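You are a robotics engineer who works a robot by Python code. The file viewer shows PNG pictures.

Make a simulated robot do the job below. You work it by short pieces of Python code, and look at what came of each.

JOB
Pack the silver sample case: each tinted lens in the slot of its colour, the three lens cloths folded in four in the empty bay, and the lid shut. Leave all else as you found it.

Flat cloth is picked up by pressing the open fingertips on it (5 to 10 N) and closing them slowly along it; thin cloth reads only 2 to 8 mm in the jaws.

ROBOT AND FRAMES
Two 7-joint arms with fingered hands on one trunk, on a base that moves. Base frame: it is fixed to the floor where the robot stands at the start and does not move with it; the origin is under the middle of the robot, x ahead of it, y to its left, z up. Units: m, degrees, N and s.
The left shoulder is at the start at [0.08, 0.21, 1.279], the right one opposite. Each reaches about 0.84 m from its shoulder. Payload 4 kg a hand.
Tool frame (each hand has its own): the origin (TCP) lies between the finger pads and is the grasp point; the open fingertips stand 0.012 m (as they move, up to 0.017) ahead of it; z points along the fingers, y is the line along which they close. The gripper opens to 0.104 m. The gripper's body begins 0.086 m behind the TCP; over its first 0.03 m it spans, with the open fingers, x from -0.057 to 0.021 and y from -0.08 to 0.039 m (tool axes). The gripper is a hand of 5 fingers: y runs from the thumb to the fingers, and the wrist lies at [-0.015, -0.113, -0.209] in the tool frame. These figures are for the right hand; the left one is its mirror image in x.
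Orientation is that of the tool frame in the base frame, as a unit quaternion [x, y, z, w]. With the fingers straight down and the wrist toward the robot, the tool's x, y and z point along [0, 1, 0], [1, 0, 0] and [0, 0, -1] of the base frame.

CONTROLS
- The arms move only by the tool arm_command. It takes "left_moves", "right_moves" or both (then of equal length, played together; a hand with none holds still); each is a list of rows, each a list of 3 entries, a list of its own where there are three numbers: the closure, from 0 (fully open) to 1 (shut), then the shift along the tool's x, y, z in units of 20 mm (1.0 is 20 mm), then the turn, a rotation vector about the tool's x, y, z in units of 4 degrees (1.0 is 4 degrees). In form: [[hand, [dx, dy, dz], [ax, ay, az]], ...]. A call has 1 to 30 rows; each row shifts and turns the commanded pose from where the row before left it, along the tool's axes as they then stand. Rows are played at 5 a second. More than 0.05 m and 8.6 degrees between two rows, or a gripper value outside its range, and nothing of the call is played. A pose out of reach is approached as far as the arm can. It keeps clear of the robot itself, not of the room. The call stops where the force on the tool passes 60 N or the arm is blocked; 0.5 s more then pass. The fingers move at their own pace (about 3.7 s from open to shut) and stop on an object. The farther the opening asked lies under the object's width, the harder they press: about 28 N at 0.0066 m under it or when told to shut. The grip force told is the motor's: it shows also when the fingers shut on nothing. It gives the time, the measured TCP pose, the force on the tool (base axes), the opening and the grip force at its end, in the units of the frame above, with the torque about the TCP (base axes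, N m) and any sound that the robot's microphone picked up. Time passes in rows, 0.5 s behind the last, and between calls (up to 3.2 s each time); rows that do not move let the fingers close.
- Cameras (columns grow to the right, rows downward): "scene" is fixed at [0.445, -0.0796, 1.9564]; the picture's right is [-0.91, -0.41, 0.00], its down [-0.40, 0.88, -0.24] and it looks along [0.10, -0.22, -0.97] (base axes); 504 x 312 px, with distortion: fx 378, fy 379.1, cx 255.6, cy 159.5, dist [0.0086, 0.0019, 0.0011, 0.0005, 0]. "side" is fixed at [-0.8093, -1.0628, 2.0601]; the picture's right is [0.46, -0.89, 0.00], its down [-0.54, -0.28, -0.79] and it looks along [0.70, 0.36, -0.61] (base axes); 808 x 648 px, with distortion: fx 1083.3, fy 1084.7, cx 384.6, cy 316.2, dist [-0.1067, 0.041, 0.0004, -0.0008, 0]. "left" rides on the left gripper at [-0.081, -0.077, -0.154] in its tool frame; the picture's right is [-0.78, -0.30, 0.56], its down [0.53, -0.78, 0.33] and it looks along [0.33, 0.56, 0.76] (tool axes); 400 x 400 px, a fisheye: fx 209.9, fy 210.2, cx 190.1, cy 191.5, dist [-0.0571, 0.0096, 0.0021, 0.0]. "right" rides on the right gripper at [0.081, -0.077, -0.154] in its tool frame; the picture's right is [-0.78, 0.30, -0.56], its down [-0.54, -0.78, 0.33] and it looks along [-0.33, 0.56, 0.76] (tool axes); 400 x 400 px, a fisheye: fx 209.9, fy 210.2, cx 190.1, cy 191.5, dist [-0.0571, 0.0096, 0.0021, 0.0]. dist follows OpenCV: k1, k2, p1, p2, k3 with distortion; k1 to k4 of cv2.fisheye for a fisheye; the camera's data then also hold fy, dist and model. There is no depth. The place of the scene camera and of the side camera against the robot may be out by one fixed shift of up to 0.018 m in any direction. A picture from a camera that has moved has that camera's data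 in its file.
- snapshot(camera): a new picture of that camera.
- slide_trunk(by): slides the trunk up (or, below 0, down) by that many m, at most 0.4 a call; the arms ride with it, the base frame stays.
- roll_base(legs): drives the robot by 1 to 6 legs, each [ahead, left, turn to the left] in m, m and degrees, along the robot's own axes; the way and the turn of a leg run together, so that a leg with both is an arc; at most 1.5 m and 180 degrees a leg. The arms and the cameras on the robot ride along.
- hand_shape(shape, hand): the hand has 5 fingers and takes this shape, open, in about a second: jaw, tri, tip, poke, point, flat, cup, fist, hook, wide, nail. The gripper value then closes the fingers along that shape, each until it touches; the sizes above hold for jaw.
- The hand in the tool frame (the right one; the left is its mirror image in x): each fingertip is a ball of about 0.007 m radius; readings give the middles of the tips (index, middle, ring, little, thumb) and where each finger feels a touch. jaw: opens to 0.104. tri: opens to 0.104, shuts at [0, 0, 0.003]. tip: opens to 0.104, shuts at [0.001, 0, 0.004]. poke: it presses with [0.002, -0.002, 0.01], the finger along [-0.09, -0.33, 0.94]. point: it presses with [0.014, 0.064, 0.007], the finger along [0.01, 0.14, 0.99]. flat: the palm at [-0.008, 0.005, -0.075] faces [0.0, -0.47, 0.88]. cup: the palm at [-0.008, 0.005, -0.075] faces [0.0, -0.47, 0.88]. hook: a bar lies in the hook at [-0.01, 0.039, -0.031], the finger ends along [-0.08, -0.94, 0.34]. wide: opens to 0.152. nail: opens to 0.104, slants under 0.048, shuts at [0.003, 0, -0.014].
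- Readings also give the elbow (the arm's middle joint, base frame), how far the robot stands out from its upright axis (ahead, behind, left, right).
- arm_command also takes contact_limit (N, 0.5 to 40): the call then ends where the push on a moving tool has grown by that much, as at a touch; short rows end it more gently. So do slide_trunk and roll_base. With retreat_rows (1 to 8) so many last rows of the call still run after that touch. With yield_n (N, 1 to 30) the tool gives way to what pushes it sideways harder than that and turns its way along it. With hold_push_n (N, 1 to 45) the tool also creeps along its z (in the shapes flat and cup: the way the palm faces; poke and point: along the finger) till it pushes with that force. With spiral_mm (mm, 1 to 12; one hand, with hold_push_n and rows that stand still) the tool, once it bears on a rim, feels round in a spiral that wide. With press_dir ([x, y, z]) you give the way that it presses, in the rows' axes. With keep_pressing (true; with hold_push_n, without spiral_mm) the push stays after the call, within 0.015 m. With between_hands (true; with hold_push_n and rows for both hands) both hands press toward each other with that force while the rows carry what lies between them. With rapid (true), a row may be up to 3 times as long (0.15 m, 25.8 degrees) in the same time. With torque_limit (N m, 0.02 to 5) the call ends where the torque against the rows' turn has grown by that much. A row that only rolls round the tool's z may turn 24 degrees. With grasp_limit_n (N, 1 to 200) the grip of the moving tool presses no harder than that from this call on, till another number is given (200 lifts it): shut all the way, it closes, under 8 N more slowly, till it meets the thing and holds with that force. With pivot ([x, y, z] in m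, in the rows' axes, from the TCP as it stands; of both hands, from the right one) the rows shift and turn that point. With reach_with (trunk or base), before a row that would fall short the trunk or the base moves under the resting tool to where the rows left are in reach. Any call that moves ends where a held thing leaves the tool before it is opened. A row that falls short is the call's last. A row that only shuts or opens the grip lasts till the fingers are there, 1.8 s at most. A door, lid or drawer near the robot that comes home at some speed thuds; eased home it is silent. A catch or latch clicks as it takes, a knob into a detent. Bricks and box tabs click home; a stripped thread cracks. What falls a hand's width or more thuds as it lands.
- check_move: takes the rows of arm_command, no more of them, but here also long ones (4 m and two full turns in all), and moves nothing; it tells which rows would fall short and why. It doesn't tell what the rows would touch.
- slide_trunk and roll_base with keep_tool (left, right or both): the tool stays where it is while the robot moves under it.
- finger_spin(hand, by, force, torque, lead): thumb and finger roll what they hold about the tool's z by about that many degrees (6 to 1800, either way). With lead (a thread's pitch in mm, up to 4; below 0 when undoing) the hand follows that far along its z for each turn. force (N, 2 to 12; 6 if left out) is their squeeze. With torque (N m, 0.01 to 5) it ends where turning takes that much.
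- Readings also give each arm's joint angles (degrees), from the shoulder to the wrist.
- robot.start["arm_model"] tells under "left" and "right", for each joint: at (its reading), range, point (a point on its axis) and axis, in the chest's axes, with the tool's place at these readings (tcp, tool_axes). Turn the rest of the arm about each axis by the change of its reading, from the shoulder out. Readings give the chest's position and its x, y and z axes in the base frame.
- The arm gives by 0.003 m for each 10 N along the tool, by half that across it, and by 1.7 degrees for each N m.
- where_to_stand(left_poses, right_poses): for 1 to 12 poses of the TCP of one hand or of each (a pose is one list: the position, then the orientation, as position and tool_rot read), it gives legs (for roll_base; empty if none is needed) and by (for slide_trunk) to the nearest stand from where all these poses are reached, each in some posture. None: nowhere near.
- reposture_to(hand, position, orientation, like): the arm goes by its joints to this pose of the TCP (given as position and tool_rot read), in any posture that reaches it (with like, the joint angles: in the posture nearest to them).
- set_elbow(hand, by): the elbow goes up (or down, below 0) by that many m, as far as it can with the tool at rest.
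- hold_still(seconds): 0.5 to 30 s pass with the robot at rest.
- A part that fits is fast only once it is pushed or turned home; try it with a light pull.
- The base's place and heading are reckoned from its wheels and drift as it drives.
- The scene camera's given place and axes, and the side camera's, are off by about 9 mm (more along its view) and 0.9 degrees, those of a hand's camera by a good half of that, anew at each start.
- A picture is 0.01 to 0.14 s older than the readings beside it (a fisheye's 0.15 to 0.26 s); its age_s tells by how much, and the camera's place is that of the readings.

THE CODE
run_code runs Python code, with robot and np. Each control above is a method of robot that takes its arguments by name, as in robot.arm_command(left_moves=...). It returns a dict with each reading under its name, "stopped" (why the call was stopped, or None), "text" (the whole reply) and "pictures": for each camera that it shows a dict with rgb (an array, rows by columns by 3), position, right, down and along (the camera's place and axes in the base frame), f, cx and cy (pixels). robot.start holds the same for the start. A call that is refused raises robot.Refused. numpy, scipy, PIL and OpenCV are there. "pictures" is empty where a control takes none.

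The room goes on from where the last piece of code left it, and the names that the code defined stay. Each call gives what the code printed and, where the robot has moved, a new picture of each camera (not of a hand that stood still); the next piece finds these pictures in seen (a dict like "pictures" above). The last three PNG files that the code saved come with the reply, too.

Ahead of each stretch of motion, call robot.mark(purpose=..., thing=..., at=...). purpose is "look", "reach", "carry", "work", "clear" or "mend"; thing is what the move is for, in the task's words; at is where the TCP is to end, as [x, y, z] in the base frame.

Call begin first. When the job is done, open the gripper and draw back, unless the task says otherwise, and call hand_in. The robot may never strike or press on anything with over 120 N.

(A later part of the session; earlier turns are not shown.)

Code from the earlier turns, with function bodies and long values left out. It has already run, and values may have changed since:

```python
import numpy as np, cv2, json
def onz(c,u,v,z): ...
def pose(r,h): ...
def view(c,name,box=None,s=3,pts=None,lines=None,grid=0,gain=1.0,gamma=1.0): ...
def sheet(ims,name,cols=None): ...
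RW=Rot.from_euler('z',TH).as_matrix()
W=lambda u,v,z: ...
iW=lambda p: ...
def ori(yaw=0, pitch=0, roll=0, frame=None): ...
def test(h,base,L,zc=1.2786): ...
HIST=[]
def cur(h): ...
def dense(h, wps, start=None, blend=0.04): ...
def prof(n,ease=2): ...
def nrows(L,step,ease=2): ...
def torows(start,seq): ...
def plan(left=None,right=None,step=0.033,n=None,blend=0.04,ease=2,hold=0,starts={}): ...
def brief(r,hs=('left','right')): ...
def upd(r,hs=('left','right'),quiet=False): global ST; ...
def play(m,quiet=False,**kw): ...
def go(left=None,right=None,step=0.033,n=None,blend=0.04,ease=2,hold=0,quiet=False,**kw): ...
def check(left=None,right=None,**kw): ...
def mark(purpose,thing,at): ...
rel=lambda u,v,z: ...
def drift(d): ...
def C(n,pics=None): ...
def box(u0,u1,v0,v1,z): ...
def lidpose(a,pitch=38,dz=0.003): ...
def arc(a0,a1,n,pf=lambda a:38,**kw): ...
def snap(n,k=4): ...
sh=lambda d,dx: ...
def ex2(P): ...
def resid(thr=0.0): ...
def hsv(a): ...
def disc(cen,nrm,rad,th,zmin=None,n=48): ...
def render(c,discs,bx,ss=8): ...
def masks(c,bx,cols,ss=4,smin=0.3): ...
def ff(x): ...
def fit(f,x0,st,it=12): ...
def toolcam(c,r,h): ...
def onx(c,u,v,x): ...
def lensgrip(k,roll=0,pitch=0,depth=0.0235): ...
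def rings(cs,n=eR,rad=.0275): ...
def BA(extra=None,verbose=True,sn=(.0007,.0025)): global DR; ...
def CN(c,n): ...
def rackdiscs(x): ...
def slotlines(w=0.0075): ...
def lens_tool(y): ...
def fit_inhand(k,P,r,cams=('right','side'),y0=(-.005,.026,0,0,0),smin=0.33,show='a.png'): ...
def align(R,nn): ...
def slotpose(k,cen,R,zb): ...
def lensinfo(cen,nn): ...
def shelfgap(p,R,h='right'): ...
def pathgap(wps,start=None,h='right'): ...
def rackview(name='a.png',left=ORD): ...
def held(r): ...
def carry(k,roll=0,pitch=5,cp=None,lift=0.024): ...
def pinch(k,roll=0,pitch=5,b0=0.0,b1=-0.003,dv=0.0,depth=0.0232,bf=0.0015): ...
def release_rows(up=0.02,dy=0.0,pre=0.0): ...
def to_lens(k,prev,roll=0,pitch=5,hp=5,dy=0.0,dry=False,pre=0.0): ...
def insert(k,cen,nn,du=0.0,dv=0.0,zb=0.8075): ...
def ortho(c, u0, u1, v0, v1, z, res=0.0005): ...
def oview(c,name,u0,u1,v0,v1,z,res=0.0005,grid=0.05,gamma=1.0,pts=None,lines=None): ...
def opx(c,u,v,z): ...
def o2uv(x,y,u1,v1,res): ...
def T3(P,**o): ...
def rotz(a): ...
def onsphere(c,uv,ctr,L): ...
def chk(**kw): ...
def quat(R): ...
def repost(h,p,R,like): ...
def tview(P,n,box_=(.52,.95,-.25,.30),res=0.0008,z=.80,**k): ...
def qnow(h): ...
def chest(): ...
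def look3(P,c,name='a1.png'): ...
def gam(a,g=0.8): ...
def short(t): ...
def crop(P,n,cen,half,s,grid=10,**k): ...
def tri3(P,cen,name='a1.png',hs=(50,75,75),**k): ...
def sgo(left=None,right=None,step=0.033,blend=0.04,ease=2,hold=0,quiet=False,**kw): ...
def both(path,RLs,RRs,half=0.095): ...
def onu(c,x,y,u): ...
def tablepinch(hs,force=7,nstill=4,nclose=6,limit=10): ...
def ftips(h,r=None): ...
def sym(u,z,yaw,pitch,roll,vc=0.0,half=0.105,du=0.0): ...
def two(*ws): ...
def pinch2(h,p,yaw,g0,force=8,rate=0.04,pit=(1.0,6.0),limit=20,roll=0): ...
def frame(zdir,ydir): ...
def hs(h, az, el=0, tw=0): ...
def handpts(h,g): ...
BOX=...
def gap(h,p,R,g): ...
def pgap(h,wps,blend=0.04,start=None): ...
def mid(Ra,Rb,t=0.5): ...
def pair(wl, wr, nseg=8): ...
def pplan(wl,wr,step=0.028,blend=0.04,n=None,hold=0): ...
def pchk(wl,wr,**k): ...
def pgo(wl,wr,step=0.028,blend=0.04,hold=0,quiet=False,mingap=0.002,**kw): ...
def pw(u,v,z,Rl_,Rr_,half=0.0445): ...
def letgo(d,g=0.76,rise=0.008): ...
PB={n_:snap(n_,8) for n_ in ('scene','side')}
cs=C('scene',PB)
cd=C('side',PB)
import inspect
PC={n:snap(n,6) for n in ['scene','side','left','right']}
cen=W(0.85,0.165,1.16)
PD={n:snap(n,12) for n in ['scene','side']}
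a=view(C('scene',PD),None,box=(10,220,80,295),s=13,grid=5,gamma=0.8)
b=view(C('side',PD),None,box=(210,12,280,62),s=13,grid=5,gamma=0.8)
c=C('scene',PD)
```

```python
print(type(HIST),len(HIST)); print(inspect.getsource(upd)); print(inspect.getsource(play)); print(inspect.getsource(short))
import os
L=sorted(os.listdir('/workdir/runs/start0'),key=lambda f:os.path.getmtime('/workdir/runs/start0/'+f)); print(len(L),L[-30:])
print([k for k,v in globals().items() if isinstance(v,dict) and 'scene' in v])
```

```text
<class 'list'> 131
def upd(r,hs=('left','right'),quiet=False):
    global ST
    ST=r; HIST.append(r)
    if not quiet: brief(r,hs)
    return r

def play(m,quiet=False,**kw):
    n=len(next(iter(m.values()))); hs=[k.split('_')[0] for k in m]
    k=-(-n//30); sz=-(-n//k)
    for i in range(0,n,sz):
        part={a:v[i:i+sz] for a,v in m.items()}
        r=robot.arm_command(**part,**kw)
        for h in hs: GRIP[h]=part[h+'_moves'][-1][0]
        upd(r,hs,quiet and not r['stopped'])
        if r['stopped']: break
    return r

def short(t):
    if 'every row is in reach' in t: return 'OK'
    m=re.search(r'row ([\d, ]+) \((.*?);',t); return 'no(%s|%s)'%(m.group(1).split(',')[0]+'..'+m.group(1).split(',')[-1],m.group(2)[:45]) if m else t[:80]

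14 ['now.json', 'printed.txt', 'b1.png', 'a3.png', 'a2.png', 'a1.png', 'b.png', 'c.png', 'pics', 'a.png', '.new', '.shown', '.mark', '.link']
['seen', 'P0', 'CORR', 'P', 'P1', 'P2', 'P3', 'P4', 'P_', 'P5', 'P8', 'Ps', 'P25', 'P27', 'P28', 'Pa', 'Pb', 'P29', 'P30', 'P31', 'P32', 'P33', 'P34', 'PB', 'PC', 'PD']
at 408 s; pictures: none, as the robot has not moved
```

```python
print([k for k in HIST[-1].keys()])
print(HIST[-1]['left'].keys() if 'left' in HIST[-1] else '')
def desc(R):
    M=RW.T@R; z=M[:,2]; y=M[:,1]
    return 'z(%.2f %.2f %.2f) y(%.2f %.2f %.2f)'%(*z,*y)
for i,r in enumerate(HIST):
    try:
        s=''
        for h in ('left','right'):
            p,R=pose(r,h); s+=' | %s %s %s o%.3f'%(h[0],np.round(iW(p),3),desc(R),r[h].get('opening',r[h].get('gripper',0)) if h in r else 0)
        if i>=48: print(i,'%.0f'%r.get('time',r.get('t',0)),s)
    except Exception as e: print(i,'err',e); break
```

```text
1.179] z(0.36 -0.61 -0.70) y(-0.86 -0.50 -0.00) o0.000 | r [0.68  0.013 0.983] z(0.35 0.87 -0.34) y(0.93 -0.37 -0.00) o0.000
78 0  | l [0.585 0.075 1.075] z(0.32 -0.56 -0.77) y(-0.87 -0.50 0.01) o0.000 | r [ 0.585 -0.115  1.075] z(0.14 0.29 -0.95) y(0.96 0.20 0.21) o0.000
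79 0  | l [0.585 0.075 1.075] z(0.32 -0.56 -0.77) y(-0.87 -0.50 0.01) o0.000 | r [ 0.585 -0.115  1.075] z(0.14 0.29 -0.95) y(0.96 0.20 0.21) o0.000
80 0  | l [0.781 0.064 0.858] z(0.44 -0.49 -0.75) y(-0.85 -0.49 -0.18) o0.000 | r [ 0.78  -0.127  0.857] z(0.14 0.29 -0.95) y(0.96 0.20 0.20) o0.000
81 0  | l [0.597 0.079 0.825] z(0.32 -0.56 -0.77) y(-0.86 -0.50 0.01) o0.000 | r [ 0.593 -0.11   0.825] z(0.64 0.32 -0.70) y(0.69 0.15 0.71) o0.000
82 0  | l [0.835 0.08  0.828] z(0.57 -0.36 -0.74) y(-0.74 -0.62 -0.26) o0.000 | r [ 0.836 -0.107  0.855] z(0.15 0.29 -0.94) y(0.96 0.20 0.21) o0.000
83 0  | l [0.835 0.08  0.828] z(0.57 -0.36 -0.74) y(-0.74 -0.62 -0.27) o0.000 | r [ 0.836 -0.107  0.855] z(0.15 0.29 -0.94) y(0.96 0.20 0.21) o0.000
84 0  | l [0.82  0.11  0.855] z(0.11 -0.09 -0.99) y(0.81 -0.57 0.14) o0.000 | r [ 0.837 -0.107  0.855] z(0.15 0.29 -0.95) y(0.96 0.20 0.21) o0.000
85 0  | l [0.869 0.084 0.817] z(0.00 0.00 -1.00) y(0.99 -0.17 -0.00) o0.000 | r [ 0.837 -0.107  0.855] z(0.15 0.29 -0.94) y(0.96 0.20 0.21) o0.000
86 0  | l [0.872 0.084 0.81 ] z(0.01 -0.00 -1.00) y(0.99 -0.17 0.01) o0.000 | r [ 0.837 -0.107  0.855] z(0.15 0.29 -0.94) y(0.96 0.20 0.21) o0.000
87 0  | l [0.793 0.087 0.89 ] z(0.21 -0.15 -0.97) y(0.92 -0.30 0.25) o0.000 | r [ 0.78  -0.11   0.895] z(0.25 0.25 -0.94) y(0.93 0.23 0.30) o0.000
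88 0  | l [0.74  0.11  0.885] z(0.12 -0.07 -0.99) y(0.86 -0.49 0.14) o0.000 | r [ 0.85  -0.115  0.849] z(0.05 0.15 -0.99) y(0.97 0.21 0.08) o0.000
89 0  | l [0.74  0.11  0.886] z(0.12 -0.07 -0.99) y(0.86 -0.49 0.14) o0.000 | r [ 0.85  -0.115  0.85 ] z(0.05 0.15 -0.99) y(0.97 0.21 0.08) o0.000
90 0  | l [0.682 0.113 0.844] z(-0.02 0.03 -1.00) y(0.74 -0.67 -0.03) o0.000 | r [ 0.657 -0.095  0.845] z(-0.02 -0.02 -1.00) y(0.71 0.71 -0.03) o0.000
91 0  | l [0.684 0.101 0.816] z(-0.04 0.04 -1.00) y(0.64 -0.77 -0.05) o0.000 | r [ 0.664 -0.099  0.815] z(-0.04 -0.04 -1.00) y(0.74 0.67 -0.06) o0.000
92 0  | l [0.684 0.098 0.812] z(-0.03 0.03 -1.00) y(0.64 -0.77 -0.04) o0.000 | r [ 0.665 -0.098  0.811] z(-0.04 -0.03 -1.00) y(0.74 0.67 -0.05) o0.000
93 0  | l [0.605 0.098 0.813] z(-0.03 0.02 -1.00) y(0.64 -0.77 -0.04) o0.000 | r [ 0.598 -0.098  0.812] z(-0.04 -0.03 -1.00) y(0.74 0.67 -0.05) o0.000
94 0  | l [0.593 0.108 0.787] z(0.73 -0.61 -0.32) y(0.24 -0.21 0.95) o0.000 | r [ 0.595 -0.106  0.788] z(0.73 0.61 -0.31) y(0.24 0.20 0.95) o0.000
95 0  | l [0.591 0.104 0.806] z(0.73 -0.61 -0.32) y(0.24 -0.21 0.95) o0.000 | r [ 0.591 -0.104  0.807] z(0.73 0.61 -0.31) y(0.24 0.20 0.95) o0.000
96 0  | l [0.533 0.106 0.847] z(0.56 -0.56 -0.61) y(0.51 -0.35 0.79) o0.000 | r [ 0.533 -0.106  0.848] z(0.56 0.56 -0.61) y(0.51 0.35 0.79) o0.000
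97 0  | l [0.723 0.107 0.825] z(-0.07 -0.42 -0.91) y(0.98 -0.18 0.00) o0.000 | r [ 0.727 -0.105  0.825] z(-0.07 0.42 -0.91) y(0.98 0.18 0.00) o0.000
98 0  | l [0.727 0.109 0.826] z(-0.39 -0.37 -0.84) y(0.92 -0.13 -0.37) o0.000 | r [ 0.731 -0.11   0.825] z(-0.40 0.37 -0.84) y(0.92 0.13 -0.38) o0.000
99 0  | l [0.727 0.109 0.832] z(-0.40 -0.37 -0.84) y(0.92 -0.13 -0.37) o0.000 | r [ 0.73  -0.109  0.832] z(-0.39 0.37 -0.84) y(0.92 0.13 -0.37) o0.000
100 0  | l [0.729 0.19  0.9  ] z(-0.16 -0.50 -0.85) y(0.81 -0.56 0.17) o0.000 | r [ 0.688 -0.004  0.866] z(-0.01 0.00 -1.00) y(0.00 1.00 0.00) o0.000
101 0  | l [0.729 0.19  0.9  ] z(-0.16 -0.50 -0.85) y(0.81 -0.56 0.17) o0.000 | r [ 0.69  -0.003  0.819] z(0.01 -0.04 -1.00) y(-0.00 1.00 -0.04) o0.000
102 0  | l [0.729 0.19  0.9  ] z(-0.16 -0.50 -0.85) y(0.81 -0.56 0.17) o0.000 | r [ 0.691 -0.003  0.813] z(0.01 -0.02 -1.00) y(-0.00 1.00 -0.02) o0.000
103 0  | l [0.729 0.19  0.9  ] z(-0.16 -0.50 -0.85) y(0.81 -0.56 0.17) o0.000 | r [ 0.691 -0.003  0.812] z(0.01 -0.03 -1.00) y(-0.00 1.00 -0.03) o0.000
104 0  | l [0.729 0.19  0.9  ] z(-0.16 -0.50 -0.85) y(0.81 -0.56 0.17) o0.000 | r [ 0.691 -0.004  0.813] z(0.01 -0.02 -1.00) y(-0.00 1.00 -0.02) o0.000
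105 0  | l [0.729 0.19  0.9  ] z(-0.16 -0.50 -0.85) y(0.81 -0.56 0.17) o0.000 | r [0.697 0.001 0.815] z(-0.01 0.02 -1.00) y(-0.08 1.00 0.02) o0.000
106 0  | l [0.729 0.19  0.9  ] z(-0.16 -0.50 -0.85) y(0.81 -0.56 0.17) o0.000 | r [0.698 0.002 0.81 ] z(-0.01 0.10 -1.00) y(-0.08 0.99 0.10) o0.000
107 0  | l [0.729 0.19  0.9  ] z(-0.16 -0.50 -0.85) y(0.81 -0.56 0.17) o0.000 | r [ 0.679 -0.031  0.931] z(-0.00 -0.00 -1.00) y(0.17 0.99 -0.00) o0.000
108 0  | l [0.729 0.19  0.9  ] z(-0.16 -0.50 -0.85) y(0.81 -0.56 0.17) o0.000 | r [ 0.835 -0.328  0.826] z(-0.21 0.00 -0.98) y(0.98 0.00 -0.21) o0.000
109 0  | l [0.729 0.189 0.901] z(-0.16 -0.50 -0.85) y(0.81 -0.56 0.17) o0.000 | r [ 0.841 -0.319  0.828] z(-0.25 0.00 -0.97) y(0.97 -0.01 -0.25) o0.000
110 0  | l [0.729 0.19  0.9  ] z(-0.16 -0.50 -0.85) y(0.81 -0.56 0.17) o0.000 | r [ 0.848 -0.317  0.861] z(-0.18 -0.00 -0.98) y(0.98 0.00 -0.18) o0.000
111 0  | l [0.729 0.19  0.9  ] z(-0.16 -0.50 -0.85) y(0.81 -0.56 0.17) o0.000 | r [ 0.77  -0.29   0.931] z(0.25 0.11 -0.96) y(0.96 0.09 0.26) o0.000
112 0  | l [0.704 0.141 1.215] z(0.73 -0.66 -0.21) y(0.67 0.74 0.00) o0.000 | r [0.811 0.038 1.199] z(0.50 0.28 -0.82) y(-0.01 0.95 0.32) o0.000
113 0  | l [0.703 0.141 1.215] z(0.73 -0.66 -0.21) y(0.67 0.74 0.00) o0.000 | r [0.831 0.049 1.165] z(0.50 0.28 -0.82) y(-0.01 0.95 0.32) o0.000
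114 0  | l [0.704 0.141 1.214] z(0.73 -0.66 -0.21) y(0.67 0.74 0.00) o0.000 | r [0.831 0.049 1.165] z(0.50 0.28 -0.82) y(-0.01 0.95 0.32) o0.000
115 0  | l [0.704 0.141 1.214] z(0.73 -0.66 -0.21) y(0.67 0.74 0.00) o0.000 | r [0.765 0.04  1.305] z(0.50 0.28 -0.82) y(-0.01 0.95 0.32) o0.000
116 0  | l [0.755 0.061 1.222] z(0.67 -0.75 0.01) y(0.75 0.67 -0.00) o0.000 | r [0.765 0.04  1.305] z(0.50 0.28 -0.82) y(-0.01 0.95 0.32) o0.000
117 0  | l [0.755 0.061 1.222] z(0.67 -0.75 0.01) y(0.75 0.67 -0.00) o0.000 | r [0.765 0.04  1.305] z(0.50 0.28 -0.82) y(-0.01 0.95 0.32) o0.000
118 0  | l [0.677 0.095 1.356] z(0.53 -0.49 -0.70) y(0.65 -0.30 0.70) o0.000 | r [0.677 0.009 1.36 ] z(0.19 0.75 -0.63) y(0.77 0.28 0.57) o0.000
119 0  | l [0.595 0.103 1.074] z(0.23 -0.27 -0.94) y(0.89 -0.33 0.31) o0.000 | r [0.595 0.015 1.075] z(0.05 0.67 -0.74) y(0.95 0.21 0.25) o0.000
120 0  | l [0.846 0.11  0.832] z(-0.05 -0.17 -0.98) y(0.97 -0.25 -0.00) o0.000 | r [0.846 0.021 0.83 ] z(-0.08 0.43 -0.90) y(0.99 0.17 0.00) o0.000
121 0  | l [0.851 0.112 0.826] z(-0.30 -0.14 -0.94) y(0.94 -0.21 -0.27) o0.000 | r [0.851 0.021 0.826] z(-0.27 0.35 -0.90) y(0.96 0.14 -0.23) o0.000
122 0  | l [0.851 0.111 0.838] z(-0.31 -0.15 -0.94) y(0.94 -0.21 -0.27) o0.000 | r [0.85  0.021 0.838] z(-0.27 0.35 -0.90) y(0.96 0.14 -0.23) o0.000
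123 0  | l [0.769 0.219 0.9  ] z(-0.11 -0.40 -0.91) y(0.62 -0.74 0.25) o0.000 | r [0.754 0.048 0.861] z(0.02 0.00 -1.00) y(0.99 0.14 0.02) o0.000
124 0  | l [0.769 0.219 0.9  ] z(-0.11 -0.40 -0.91) y(0.62 -0.74 0.25) o0.000 | r [0.773 0.055 0.819] z(0.02 0.01 -1.00) y(0.99 0.17 0.03) o0.000
125 0  | l [0.769 0.219 0.901] z(-0.10 -0.40 -0.91) y(0.62 -0.74 0.26) o0.000 | r [0.776 0.057 0.811] z(0.11 0.02 -0.99) y(0.98 0.17 0.12) o0.000
126 0  | l [0.77  0.219 0.9  ] z(-0.11 -0.40 -0.91) y(0.62 -0.74 0.25) o0.000 | r [0.734 0.033 0.928] z(0.04 0.00 -1.00) y(0.99 0.14 0.04) o0.000
127 0  | l [0.769 0.218 0.9  ] z(-0.11 -0.40 -0.91) y(0.62 -0.74 0.25) o0.000 | r [ 0.847 -0.324  0.838] z(-0.24 -0.00 -0.97) y(0.97 0.00 -0.24) o0.000
128 0  | l [0.768 0.219 0.901] z(-0.10 -0.40 -0.91) y(0.62 -0.74 0.26) o0.000 | r [ 0.85  -0.324  0.835] z(-0.27 -0.00 -0.96) y(0.96 -0.00 -0.27) o0.000
129 0  | l [0.769 0.219 0.9  ] z(-0.11 -0.40 -0.91) y(0.62 -0.74 0.25) o0.000 | r [ 0.855 -0.325  0.872] z(-0.18 0.00 -0.98) y(0.98 0.00 -0.18) o0.000
130 0  | l [0.769 0.219 0.901] z(-0.11 -0.40 -0.91) y(0.62 -0.74 0.25) o0.000 | r [ 0.74  -0.249  0.961] z(0.22 0.15 -0.96) y(0.94 0.24 0.25) o0.000
at 408 s; pictures: none, as the robot has not moved
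```

```python
print(HIST[-1]['text'][:1500])
for i,r in enumerate(HIST):
    if 62<=i<=81:
        s=''
        for h in ('left','right'):
            p,R=pose(r,h); s+=' | %s %s %s'%(h[0],np.round(iW(p),3),desc(R))
        print(i,r['text'][:14].replace('\n',' '),s)
L=sorted(os.listdir('/workdir/runs/start0/pics')); print(len(L),L[:8],L[-8:])
```

```text
clock: 408.4
left_position: [0.7843, 0.1572, 0.9006]
left_tool_rot: [0.937, 0.278, -0.125, 0.172]
left_force: [-2.1, -3.2, -0.4]
left_wrist_torque: [0.44, -0.19, 0.25]
left_width: 0.0309
left_finger_force: 0.0
left_shape: jaw
left_fingertips: [[-0.006, 0.0222, 0.0038], [0.0105, 0.0227, 0.0037], [0.0273, 0.0227, 0.0001], [0.0435, 0.0249, -0.0121], [0.0009, -0.0231, 0.0027]]
left_joint angles: [45.3, 57.5, -64.9, 36.7, 108.2, -75.5, -71.8]
left_elbow: [0.463, 0.3131, 1.112]
right_position: [0.7179, -0.3069, 0.961]
right_tool_rot: [0.633, 0.763, 0.126, 0.048]
right_force: [-1.0, 0.3, 0.7]
right_wrist_torque: [-0.1, 0.07, -0.35]
right_width: 0.035
right_finger_force: 0.2
right_shape: jaw
right_fingertips: [[0.006, 0.0251, 0.0036], [-0.0108, 0.025, 0.004], [-0.028, 0.0243, 0.0007], [-0.0429, 0.0268, -0.0118], [0.0001, -0.0258, 0.0031]]
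right_joint angles: [19.0, 14.7, -8.8, 101.3, 26.4, -69.4, -21.3]
right_elbow: [0.307, -0.308, 0.985]
right joints allow a turn about the tool's z of: [220.0, -180.0]
trunk travel left (down, up): [-0.655, 0.185]
robot x, y, heading: [0.1973, -0.0661, -4.3]
stands out: [0.65, 0.27, 0.5, 0.32]
chest position: [0.1955, -0.0663, 1.2801]
chest axes: [[0.9972, -0.0753, -0.0026], [0.0753, 0.9972, -0.0006], [0.0026, 0.0004, 1.0]]
62 clock: 166.7 l  | l [0.686 0.03  1.19 ] z(0.24 -0.35 -0.91) y(0.97 0.00 0.26) | r [ 0.665 -0.16   0.989] z(0.26 0.95 -0.18) y(0.97 -0.26 0.00)
63 clock: 169.5 l  | l [0.688 0.031 1.189] z(0.24 -0.35 -0.91) y(0.97 0.00 0.26) | r [ 0.577 -0.16   0.989] z(0.26 0.95 -0.18) y(0.97 -0.26 0.00)
64 clock: 174.5 l  | l [0.7   0.041 1.18 ] z(0.55 0.79 -0.25) y(0.83 -0.52 0.21) | r [ 0.644 -0.08   0.97 ] z(0.50 0.86 -0.09) y(0.87 -0.50 0.00)
65 clock: 180.0 l  | l [0.725 0.185 1.149] z(0.31 0.65 -0.70) y(0.95 -0.26 0.18) | r [ 0.645 -0.079  0.97 ] z(0.50 0.86 -0.09) y(0.86 -0.50 0.00)
66 clock: 183.4 l  | l [0.726 0.185 1.15 ] z(0.31 0.65 -0.70) y(0.95 -0.26 0.18) | r [ 0.64 -0.31  1.  ] z(0.09 0.17 -0.98) y(1.00 -0.00 0.09)
67 clock: 187.7 l  | l [ 0.696 -0.016  0.914] z(0.29 0.61 -0.74) y(0.95 -0.25 0.17) | r [ 0.64 -0.31  1.  ] z(0.09 0.17 -0.98) y(1.00 -0.00 0.09)
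68 clock: 191.2 l  | l [0.7   0.063 1.175] z(0.30 0.65 -0.70) y(0.95 -0.25 0.18) | r [ 0.66 -0.16  0.98] z(-0.08 0.92 -0.37) y(1.00 0.08 -0.00)
69 clock: 203.2 l  | l [0.69 0.06 1.18] z(0.27 -0.37 -0.89) y(0.17 0.93 -0.34) | r [ 0.66 -0.16  0.98] z(-0.08 0.92 -0.38) y(1.00 0.08 -0.00)
70 clock: 205.4 l  | l [0.69 0.06 1.18] z(0.27 -0.37 -0.89) y(0.17 0.93 -0.34) | r [ 0.66 -0.16  0.98] z(-0.08 0.92 -0.38) y(1.00 0.08 -0.00)
71 clock: 208.3 l  | l [0.686 0.053 1.181] z(-0.56 0.08 -0.82) y(0.66 0.65 -0.39) | r [ 0.66 -0.16  0.98] z(-0.08 0.92 -0.37) y(1.00 0.08 -0.00)
72 clock: 220.6 l  | l [0.655 0.06  1.179] z(0.36 -0.61 -0.71) y(-0.86 -0.50 -0.00) | r [ 0.66  -0.159  0.98 ] z(-0.08 0.92 -0.38) y(1.00 0.08 -0.00)
73 clock: 222.2 l  | l [0.655 0.06  1.179] z(0.36 -0.61 -0.71) y(-0.86 -0.50 -0.00) | r [ 0.66  -0.159  0.98 ] z(-0.08 0.92 -0.38) y(1.00 0.08 -0.00)
74 clock: 224.2 l  | l [0.655 0.06  1.179] z(0.36 -0.61 -0.71) y(-0.86 -0.50 -0.00) | r [ 0.66  -0.159  0.98 ] z(-0.08 0.92 -0.38) y(1.00 0.08 -0.00)
75 clock: 227.0 l  | l [0.655 0.061 1.179] z(0.36 -0.61 -0.70) y(-0.86 -0.50 -0.00) | r [ 0.663 -0.027  1.001] z(0.35 0.87 -0.34) y(0.93 -0.37 -0.00)
76 clock: 230.9 l  | l [0.656 0.061 1.179] z(0.36 -0.61 -0.70) y(-0.86 -0.50 -0.00) | r [0.68  0.013 0.983] z(0.35 0.87 -0.34) y(0.93 -0.37 -0.00)
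77 clock: 232.5 l  | l [0.656 0.061 1.179] z(0.36 -0.61 -0.70) y(-0.86 -0.50 -0.00) | r [0.68  0.013 0.983] z(0.35 0.87 -0.34) y(0.93 -0.37 -0.00)
78 clock: 240.7 l  | l [0.585 0.075 1.075] z(0.32 -0.56 -0.77) y(-0.87 -0.50 0.01) | r [ 0.585 -0.115  1.075] z(0.14 0.29 -0.95) y(0.96 0.20 0.21)
79 clock: 244.1 l  | l [0.585 0.075 1.075] z(0.32 -0.56 -0.77) y(-0.87 -0.50 0.01) | r [ 0.585 -0.115  1.075] z(0.14 0.29 -0.95) y(0.96 0.20 0.21)
80 clock: 249.5 l  | l [0.781 0.064 0.858] z(0.44 -0.49 -0.75) y(-0.85 -0.49 -0.18) | r [ 0.78  -0.127  0.857] z(0.14 0.29 -0.95) y(0.96 0.20 0.20)
81 clock: 254.9 l  | l [0.597 0.079 0.825] z(0.32 -0.56 -0.77) y(-0.86 -0.50 0.01) | r [ 0.593 -0.11   0.825] z(0.64 0.32 -0.70) y(0.69 0.15 0.71)
2358 ['000_left.json', '000_left.png', '000_right.json', '000_right.png', '000_scene.json', '000_scene.png', '000_side.json', '000_side.png'] ['998_left.json', '998_left.png', '998_right.json', '998_right.png', '998_scene.json', '998_scene.png', '998_side.json', '998_side.png']
at 408 s; pictures: none, as the robot has not moved
```

```python
for i,r in enumerate(HIST):
    if 48<=i<=61:
        s=''
        for h in ('left','right'):
            p,R=pose(r,h); s+=' | %s %s %s w%.4f'%(h[0],np.round(iW(p),3),desc(R),r[h+'_width'])
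        print(i,r['clock'],s)
print([ (i,list(r.get('pictures',{}).keys())) for i,r in enumerate(HIST) if r.get('pictures')][:10])
import json
fs=sorted([f for f in os.listdir('/workdir/runs/start0/pics') if f.endswith('_left.json')],key=lambda f:int(f.split('_')[0]))
print(len(fs)); print(open('/workdir/runs/start0/pics/'+fs[100]).read()[:600])
```

```text
48 123.0  | l [0.664 0.139 1.   ] z(0.00 -0.00 -1.00) y(0.82 -0.57 0.00) w0.1037 | r [ 0.789 -0.456  0.918] z(0.13 -0.31 -0.94) y(0.99 0.00 0.14) w0.0000
49 125.9  | l [0.664 0.139 1.   ] z(0.00 -0.00 -1.00) y(0.82 -0.57 0.00) w0.1037 | r [ 0.791 -0.459  0.857] z(0.11 -0.30 -0.95) y(0.99 0.07 0.10) w0.0000
50 128.2  | l [0.664 0.139 1.   ] z(0.00 -0.00 -1.00) y(0.82 -0.57 0.00) w0.1037 | r [ 0.791 -0.459  0.868] z(0.11 -0.30 -0.95) y(0.99 0.07 0.09) w0.0122
51 132.7  | l [0.664 0.14  1.   ] z(0.00 -0.00 -1.00) y(0.82 -0.57 0.00) w0.1037 | r [ 0.862 -0.112  1.234] z(0.05 0.06 -1.00) y(0.68 0.73 0.08) w0.0377
52 133.9  | l [0.664 0.14  1.   ] z(0.00 -0.00 -1.00) y(0.82 -0.57 0.00) w0.1037 | r [ 0.869 -0.114  1.192] z(0.04 0.04 -1.00) y(0.68 0.73 0.06) w0.0306
53 135.8  | l [0.664 0.14  1.   ] z(0.00 -0.00 -1.00) y(0.82 -0.57 0.00) w0.1037 | r [ 0.869 -0.114  1.157] z(0.04 0.04 -1.00) y(0.68 0.73 0.05) w0.0320
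54 138.4  | l [0.664 0.14  1.   ] z(0.00 -0.00 -1.00) y(0.82 -0.57 0.00) w0.1037 | r [ 0.869 -0.114  1.157] z(0.04 0.04 -1.00) y(0.68 0.73 0.05) w0.0000
55 140.3  | l [0.664 0.14  1.   ] z(0.00 -0.00 -1.00) y(0.82 -0.57 0.00) w0.1037 | r [ 0.865 -0.111  1.28 ] z(0.10 0.10 -0.99) y(0.70 0.70 0.14) w0.0000
56 144.3  | l [0.664 0.14  1.   ] z(0.00 -0.00 -1.00) y(0.82 -0.57 0.00) w0.1037 | r [ 0.675 -0.08   1.22 ] z(0.19 0.49 -0.85) y(0.91 0.25 0.34) w0.0000
57 149.2  | l [0.668 0.055 1.008] z(0.47 -0.88 -0.01) y(0.88 0.47 0.00) w0.0466 | r [ 0.685 -0.1    1.11 ] z(0.40 0.33 -0.85) y(0.91 -0.24 0.34) w0.0000
58 150.8  | l [ 0.699 -0.018  1.003] z(0.47 -0.88 0.00) y(0.88 0.47 0.00) w0.0398 | r [ 0.685 -0.1    1.11 ] z(0.40 0.33 -0.85) y(0.91 -0.24 0.34) w0.0000
59 153.5  | l [ 0.699 -0.017  1.003] z(0.47 -0.88 0.00) y(0.88 0.47 0.00) w0.0000 | r [ 0.685 -0.1    1.11 ] z(0.40 0.33 -0.85) y(0.91 -0.24 0.34) w0.0000
60 157.2  | l [0.685 0.03  1.189] z(0.24 -0.34 -0.91) y(0.97 0.00 0.26) w0.0000 | r [ 0.68 -0.09  1.1 ] z(0.13 0.64 -0.75) y(0.98 0.00 0.17) w0.0000
61 162.5  | l [0.685 0.03  1.19 ] z(0.24 -0.35 -0.91) y(0.97 0.00 0.26) w0.0000 | r [ 0.664 -0.16   0.989] z(0.26 0.95 -0.18) y(0.97 -0.26 0.00) w0.0456
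[]
274
{"position": [0.5578, -0.1959, 0.9622], "right": [-0.2001, -0.1556, -0.9673], "down": [-0.5331, 0.8456, -0.0257], "along": [0.822, 0.5106, -0.2522], "f": 209.9, "cx": 190.1, "cy": 191.5, "fy": 210.2, "dist": [-0.0571, 0.0096, 0.0021, 0.0], "model": "fisheye", "age_s": 0.193}
at 408 s; pictures: none, as the robot has not moved
```

```python
for s,d in [((28,262),(237,28)),((25,260),(239,28.5)),((30,263),(236,29))]: print(T3(PD,scene=s,side=d))
Rp=frame((0.5,0.33,-0.8),(0,0.92,0.38)); tg=W(0.836,0.185,1.171)
print(gap('right',tg,Rp,0.64))
pre=tg-Rp[:,2]*0.04
wr=[(W(0.69,-0.20,1.05),ori(35,15,8),0.64),(W(0.70,-0.02,1.22),ori(70,15,-15),0.64),(tg-Rp[:,2]*0.08,Rp,0.64),(pre,Rp,0.64)]
wl=[(W(0.70,0.25,0.97),ori(-60,30,-30),0.65),(W(0.675,0.29,1.12),hs('left',-45,-30,35),0.65),(W(0.70,0.285,1.245),hs('left',-42,-12),0.65)]
print(desc(ori(70,15,-15)),desc(Rp),desc(ori(-60,30,-30)),desc(hs('left',-45,-30,35)))
print(pgap('right',wr),pgap('left',wl)); print(chk(left=wl,right=wr))
print(chk(right=wr+[(tg,Rp,0.64),(W(0.815,0.175,1.25),Rp,1),(W(0.76,0.15,1.325),Rp,1)]))
```

```text
(array([0.8371, 0.1863, 1.1887]), array([0.0005, 0.0005]))
(array([0.8464, 0.188 , 1.184 ]), array([0.0003, 0.0003]))
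(array([0.8329, 0.186 , 1.1882]), array([0.0008, 0.0008]))
(0.0098, 'div3', 0)
z(0.33 0.15 -0.93) y(0.33 0.91 0.26) z(0.50 0.33 -0.80) y(0.00 0.92 0.38) z(-0.22 -0.62 -0.75) y(0.43 -0.75 0.50) z(0.61 -0.61 -0.50) y(0.78 0.38 0.50)
(0.0169, 'div2', 18, np.float64(1.0)) (0.0371, 'lip', 22, np.float64(0.0))
21 rows: every row is in reach
27 rows: every row is in reach
at 408 s; pictures: scene, side
```

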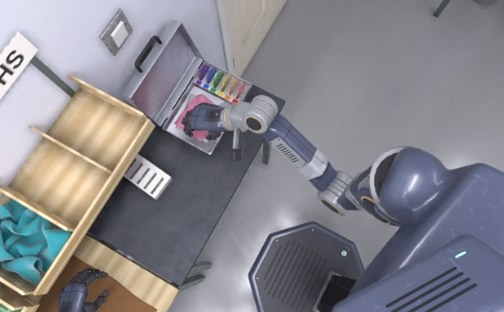

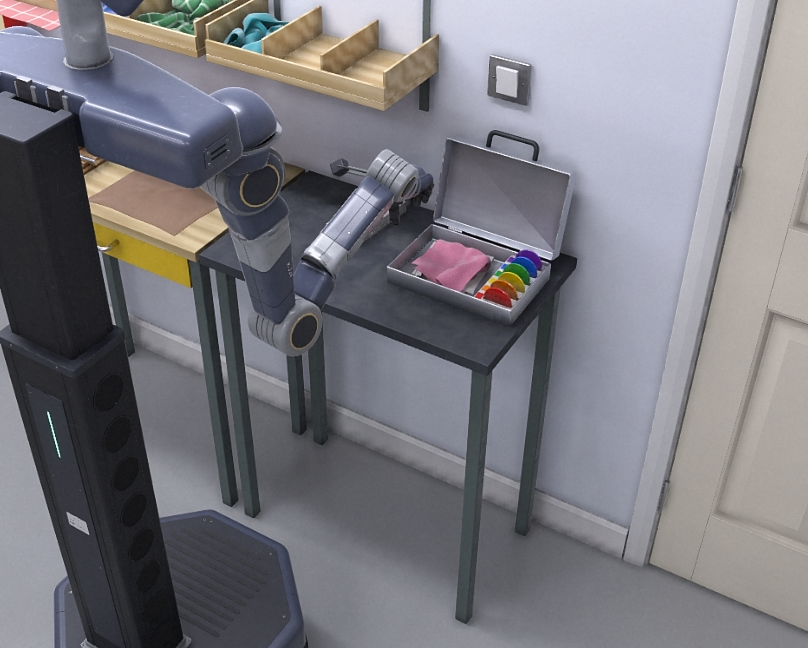

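```python
mark('reach','teal lens cloth',tg)
r=sgo(left=wl,right=wr)
PE={n:snap(n,4) for n in ['scene','side','left','right']}
pts=[W(0.826,0.184,1.183),tg]
sheet([crop(PE,'right',tg,70,6,pts=pts),crop(PE,'left',tg,70,6,pts=pts)],'a.png')
sheet([crop(PE,'scene',tg,55,7,pts=pts),crop(PE,'side',tg,55,7,pts=pts)],'b.png')
```

```text
L uvz [0.6978 0.2856 1.2446] F [-1.  -2.2 -0.1] w 0.036 gf 0.1 q [ 78  35 -40 121  56 -63  72] el [0.3  0.32 1.02] 
R uvz [0.8141 0.1725 1.2031] F [-1.8  0.1  2. ] w 0.036 gf 0.0 q [-19  71 -24  55  50 -59 -52] el [ 0.54 -0.18  1.16] 
 t 413.4 stopped: None {"left joints allow a turn about the tool's z of": [220.0, -110.0], "right joints allow a turn about the tool's z of": [150.0, -50.0]}
at 413 s; pictures: scene, right, left, side, a.png, b.png
```

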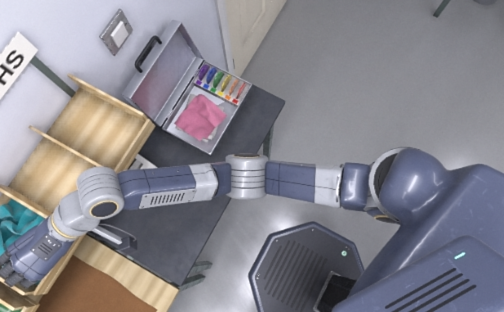

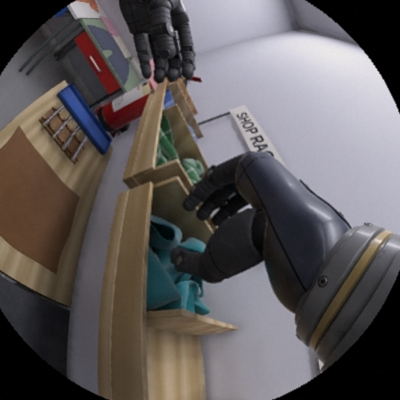

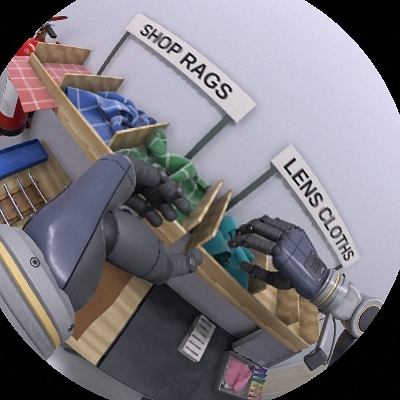

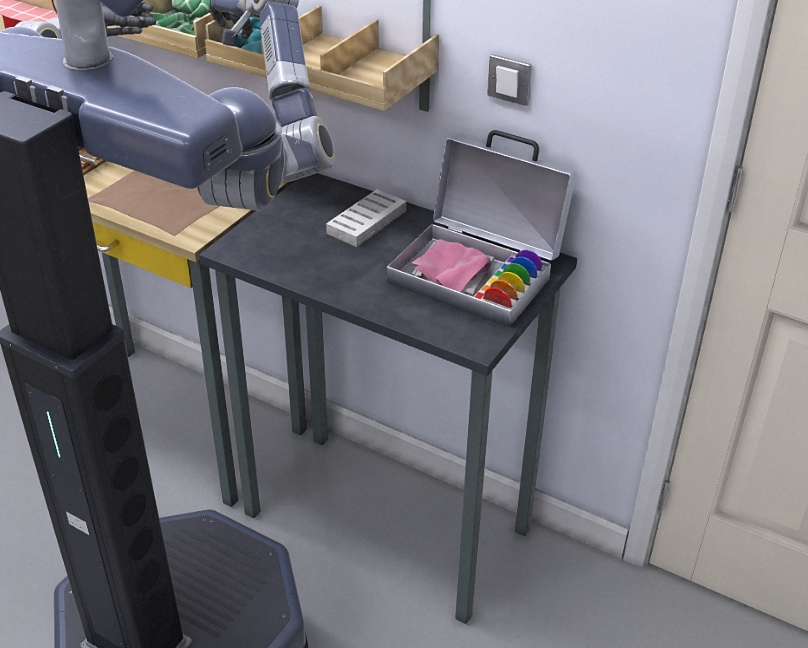

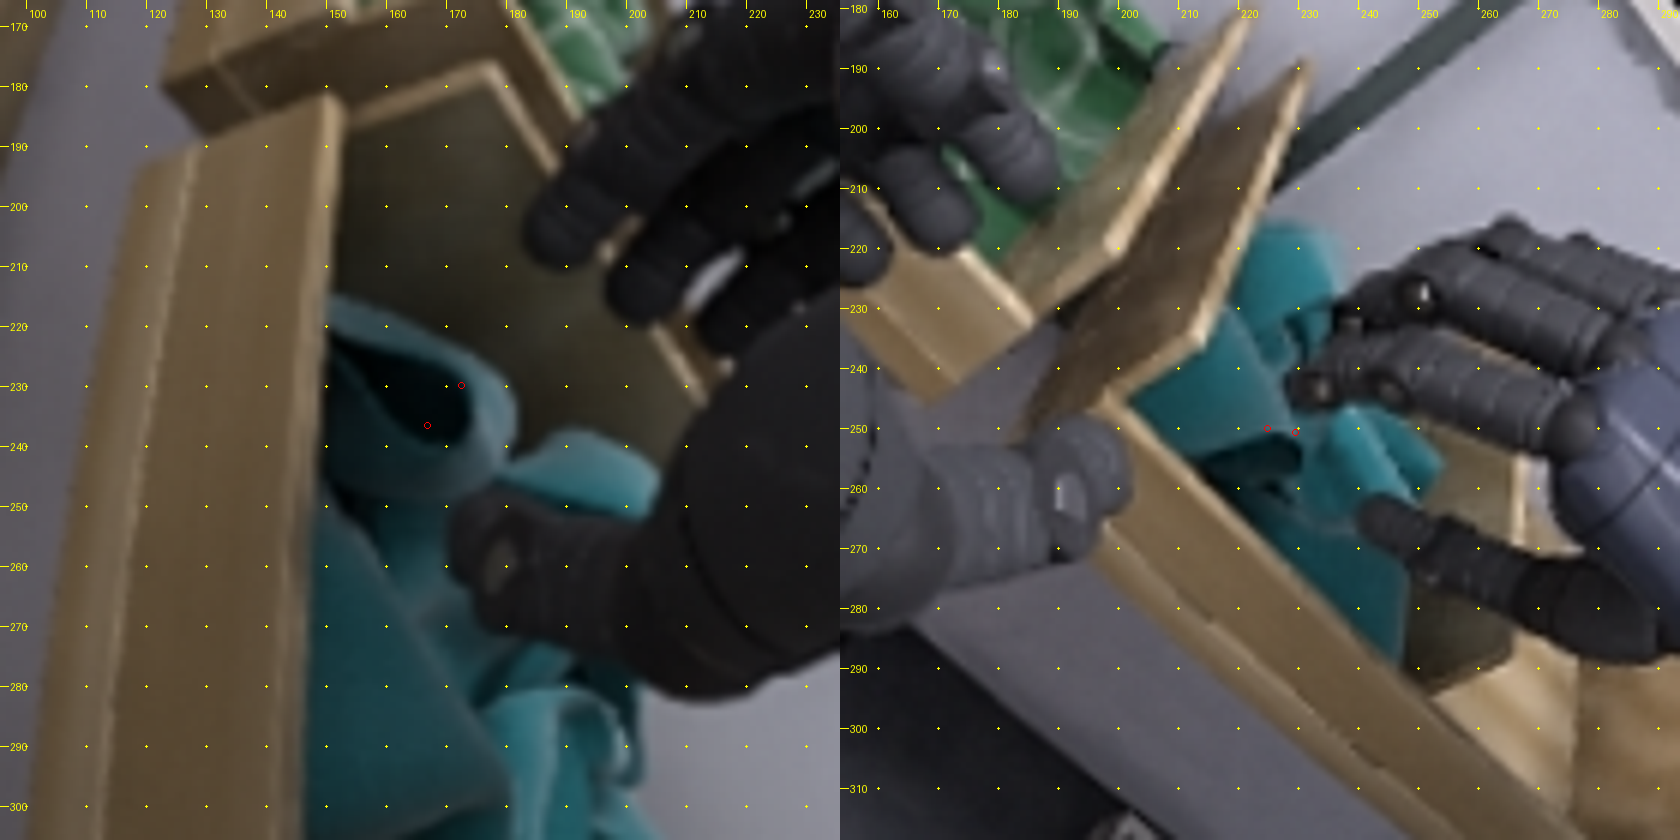

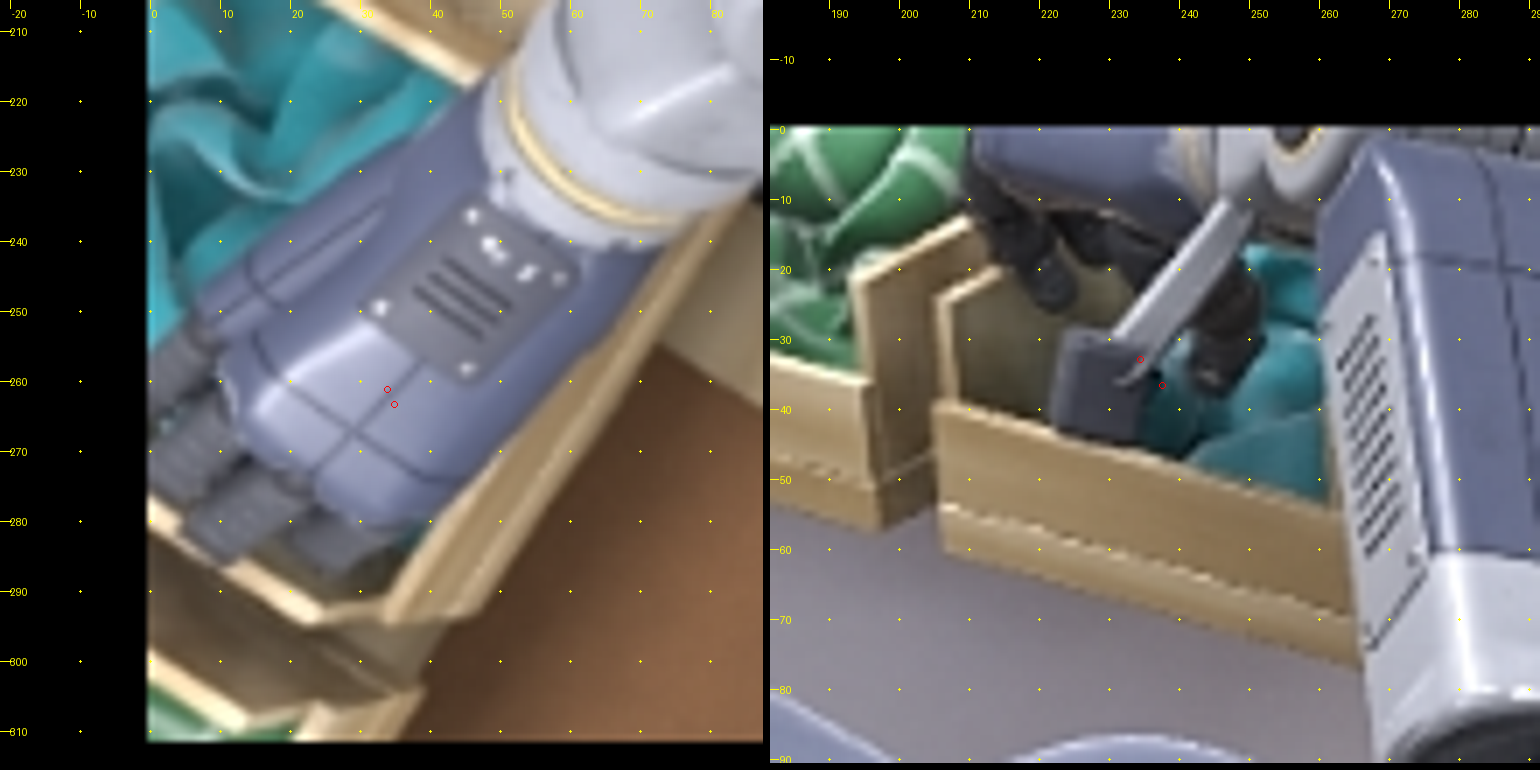

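```python
print(T3(PE,right=(173.5,232),left=(229,253)),T3(PE,right=(172,239),left=(230,257)))
tg=W(0.836,0.186,1.170)
r=go(right=[(tg,Rp,0.64)],step=0.012,contact_limit=7)
if not r['stopped']:
    r=play({'right_moves':[[g,[0,0,0],[0,0,0]] for g in (0.76,0.88,1,1,1)]},grasp_limit_n=13)
    PF={n:snap(n,3) for n in ['left','right']}
    sheet([crop(PF,'right',tg,60,7),crop(PF,'left',tg,60,7)],'a.png')
```

```text
(array([0.8251, 0.1814, 1.1821]), array([0.0021, 0.0021])) (array([0.8249, 0.1739, 1.1793]), array([0.0032, 0.0032]))
R uvz [0.8357 0.1856 1.1706] F [-0.9 -1.2  2. ] w 0.036 gf 0.0 q [-21  71 -23  47  52 -54 -59] el [ 0.54 -0.17  1.16] 
 t 415.6 stopped: None {"right joints allow a turn about the tool's z of": [140.0, -30.0]}
R uvz [0.8366 0.1855 1.1707] F [-1.1 -0.3  2.6] w 0.0061 gf 12.9 q [-21  71 -23  46  52 -54 -59] el [ 0.54 -0.17  1.16] 
 t 417.9 stopped: None {'left_mean force': [-1.15, -2.15, -0.01], 'right_mean force': [-1.08, -0.61, 2.34], "right joints allow a turn about the tool's z of": [140.0, -30.0]}
at 418 s; pictures: scene, right, side, a.png
```

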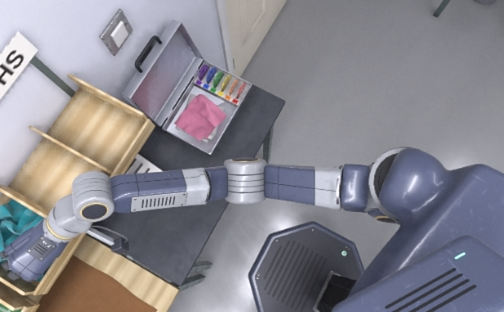

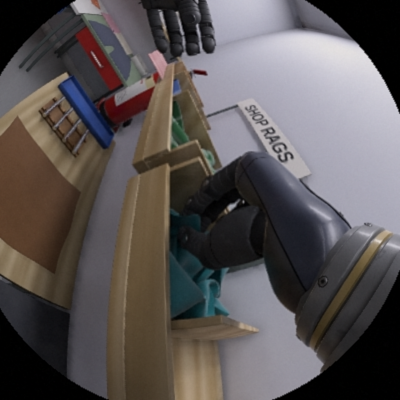

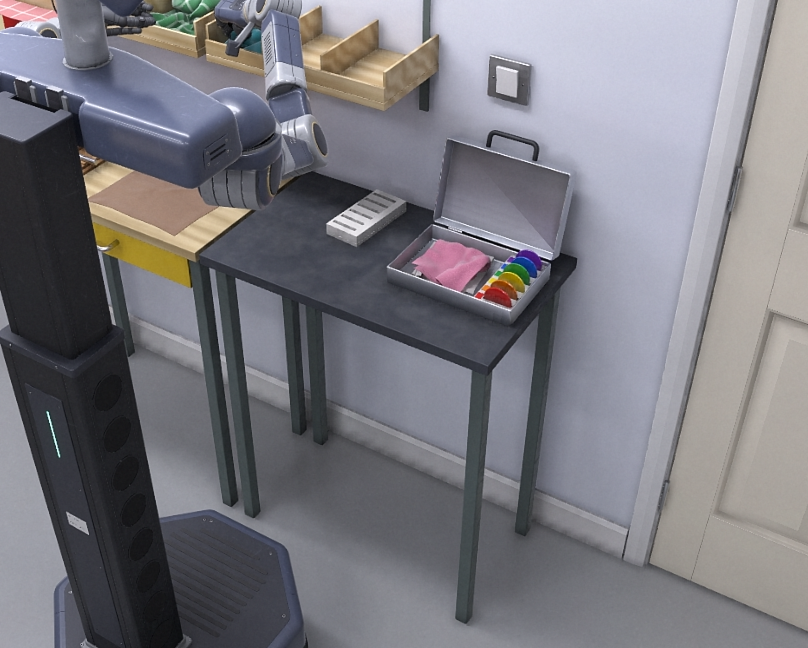

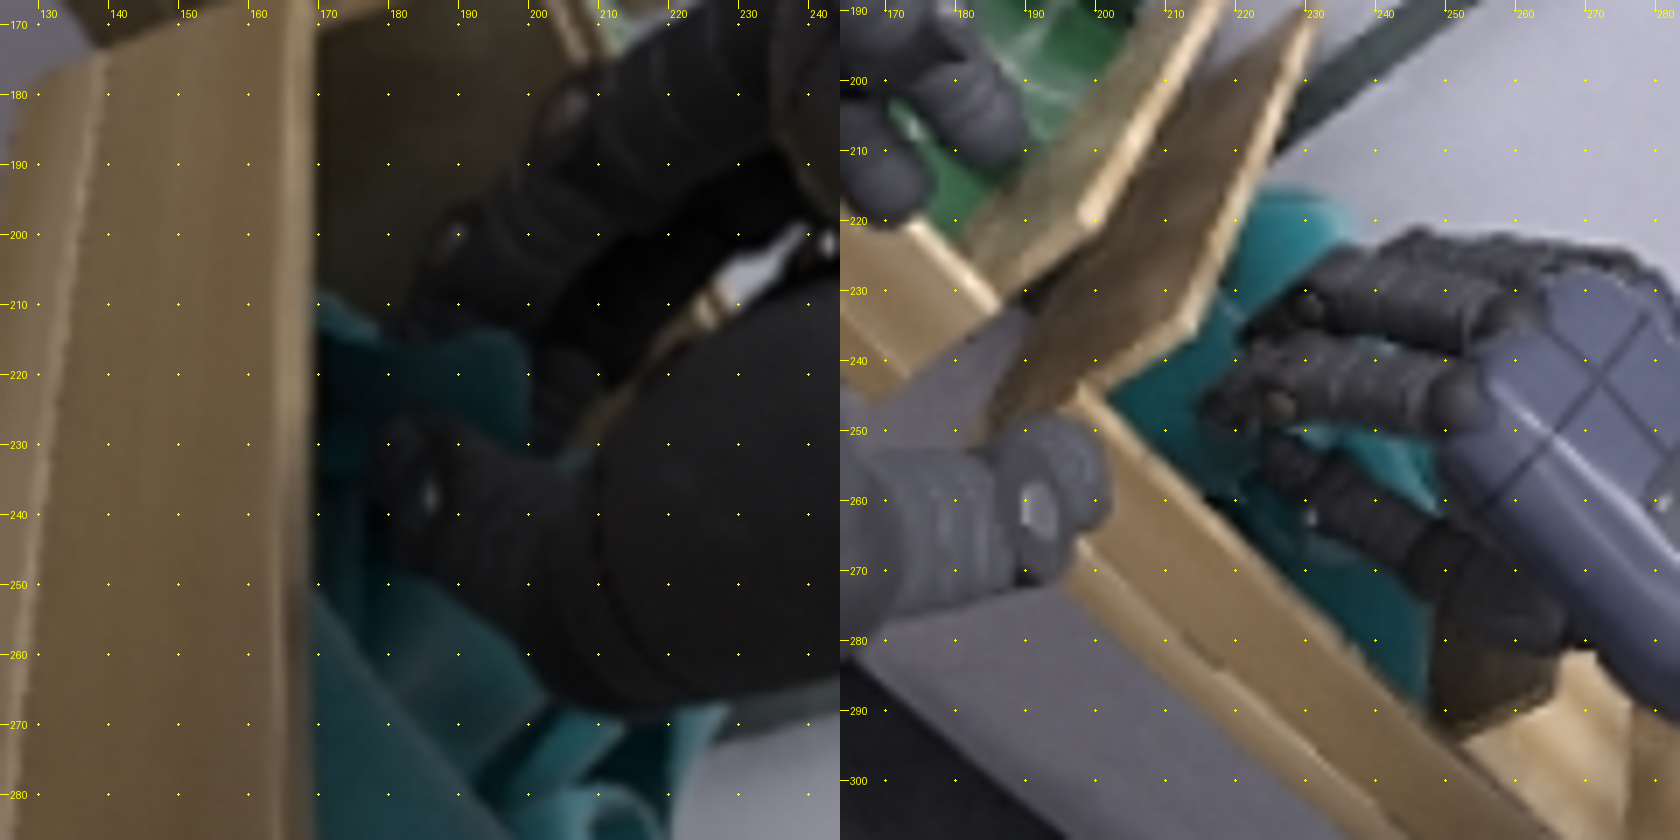

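```python
Rp2=frame((0.5,0.3,-0.81),(0,0.95,0.32))
top=W(0.772,0.145,1.32)
mark('carry','teal lens cloth',top)
r=sgo(right=[(W(0.828,0.176,1.235),Rp,1),(W(0.805,0.155,1.305),Rp2,1),(top,Rp2,1)],step=0.018,hold=2)
PG={n:snap(n,4) for n in ['scene','side','left','right']}
cen=W(0.78,0.15,1.24)
sheet([crop(PG,'right',cen,130,3.5),crop(PG,'left',cen,90,5)],'a.png')
sheet([crop(PG,'scene',cen,70,6),crop(PG,'side',cen,70,6)],'b.png')
```

```text
R uvz [0.772  0.1451 1.3198] F [-2.8  0.7  3. ] w 0.0024 gf 12.7 q [-18  84 -22  60  50 -76 -43] el [ 0.56 -0.18  1.23] 
 t 420.8 stopped: None {'left_mean force': [-1.16, -2.13, -0.03], 'right_mean force': [-2.9, 0.74, 2.92], "right joints allow a turn about the tool's z of": [140.0, -50.0]}
at 421 s; pictures: scene, right, side, a.png, b.png
```

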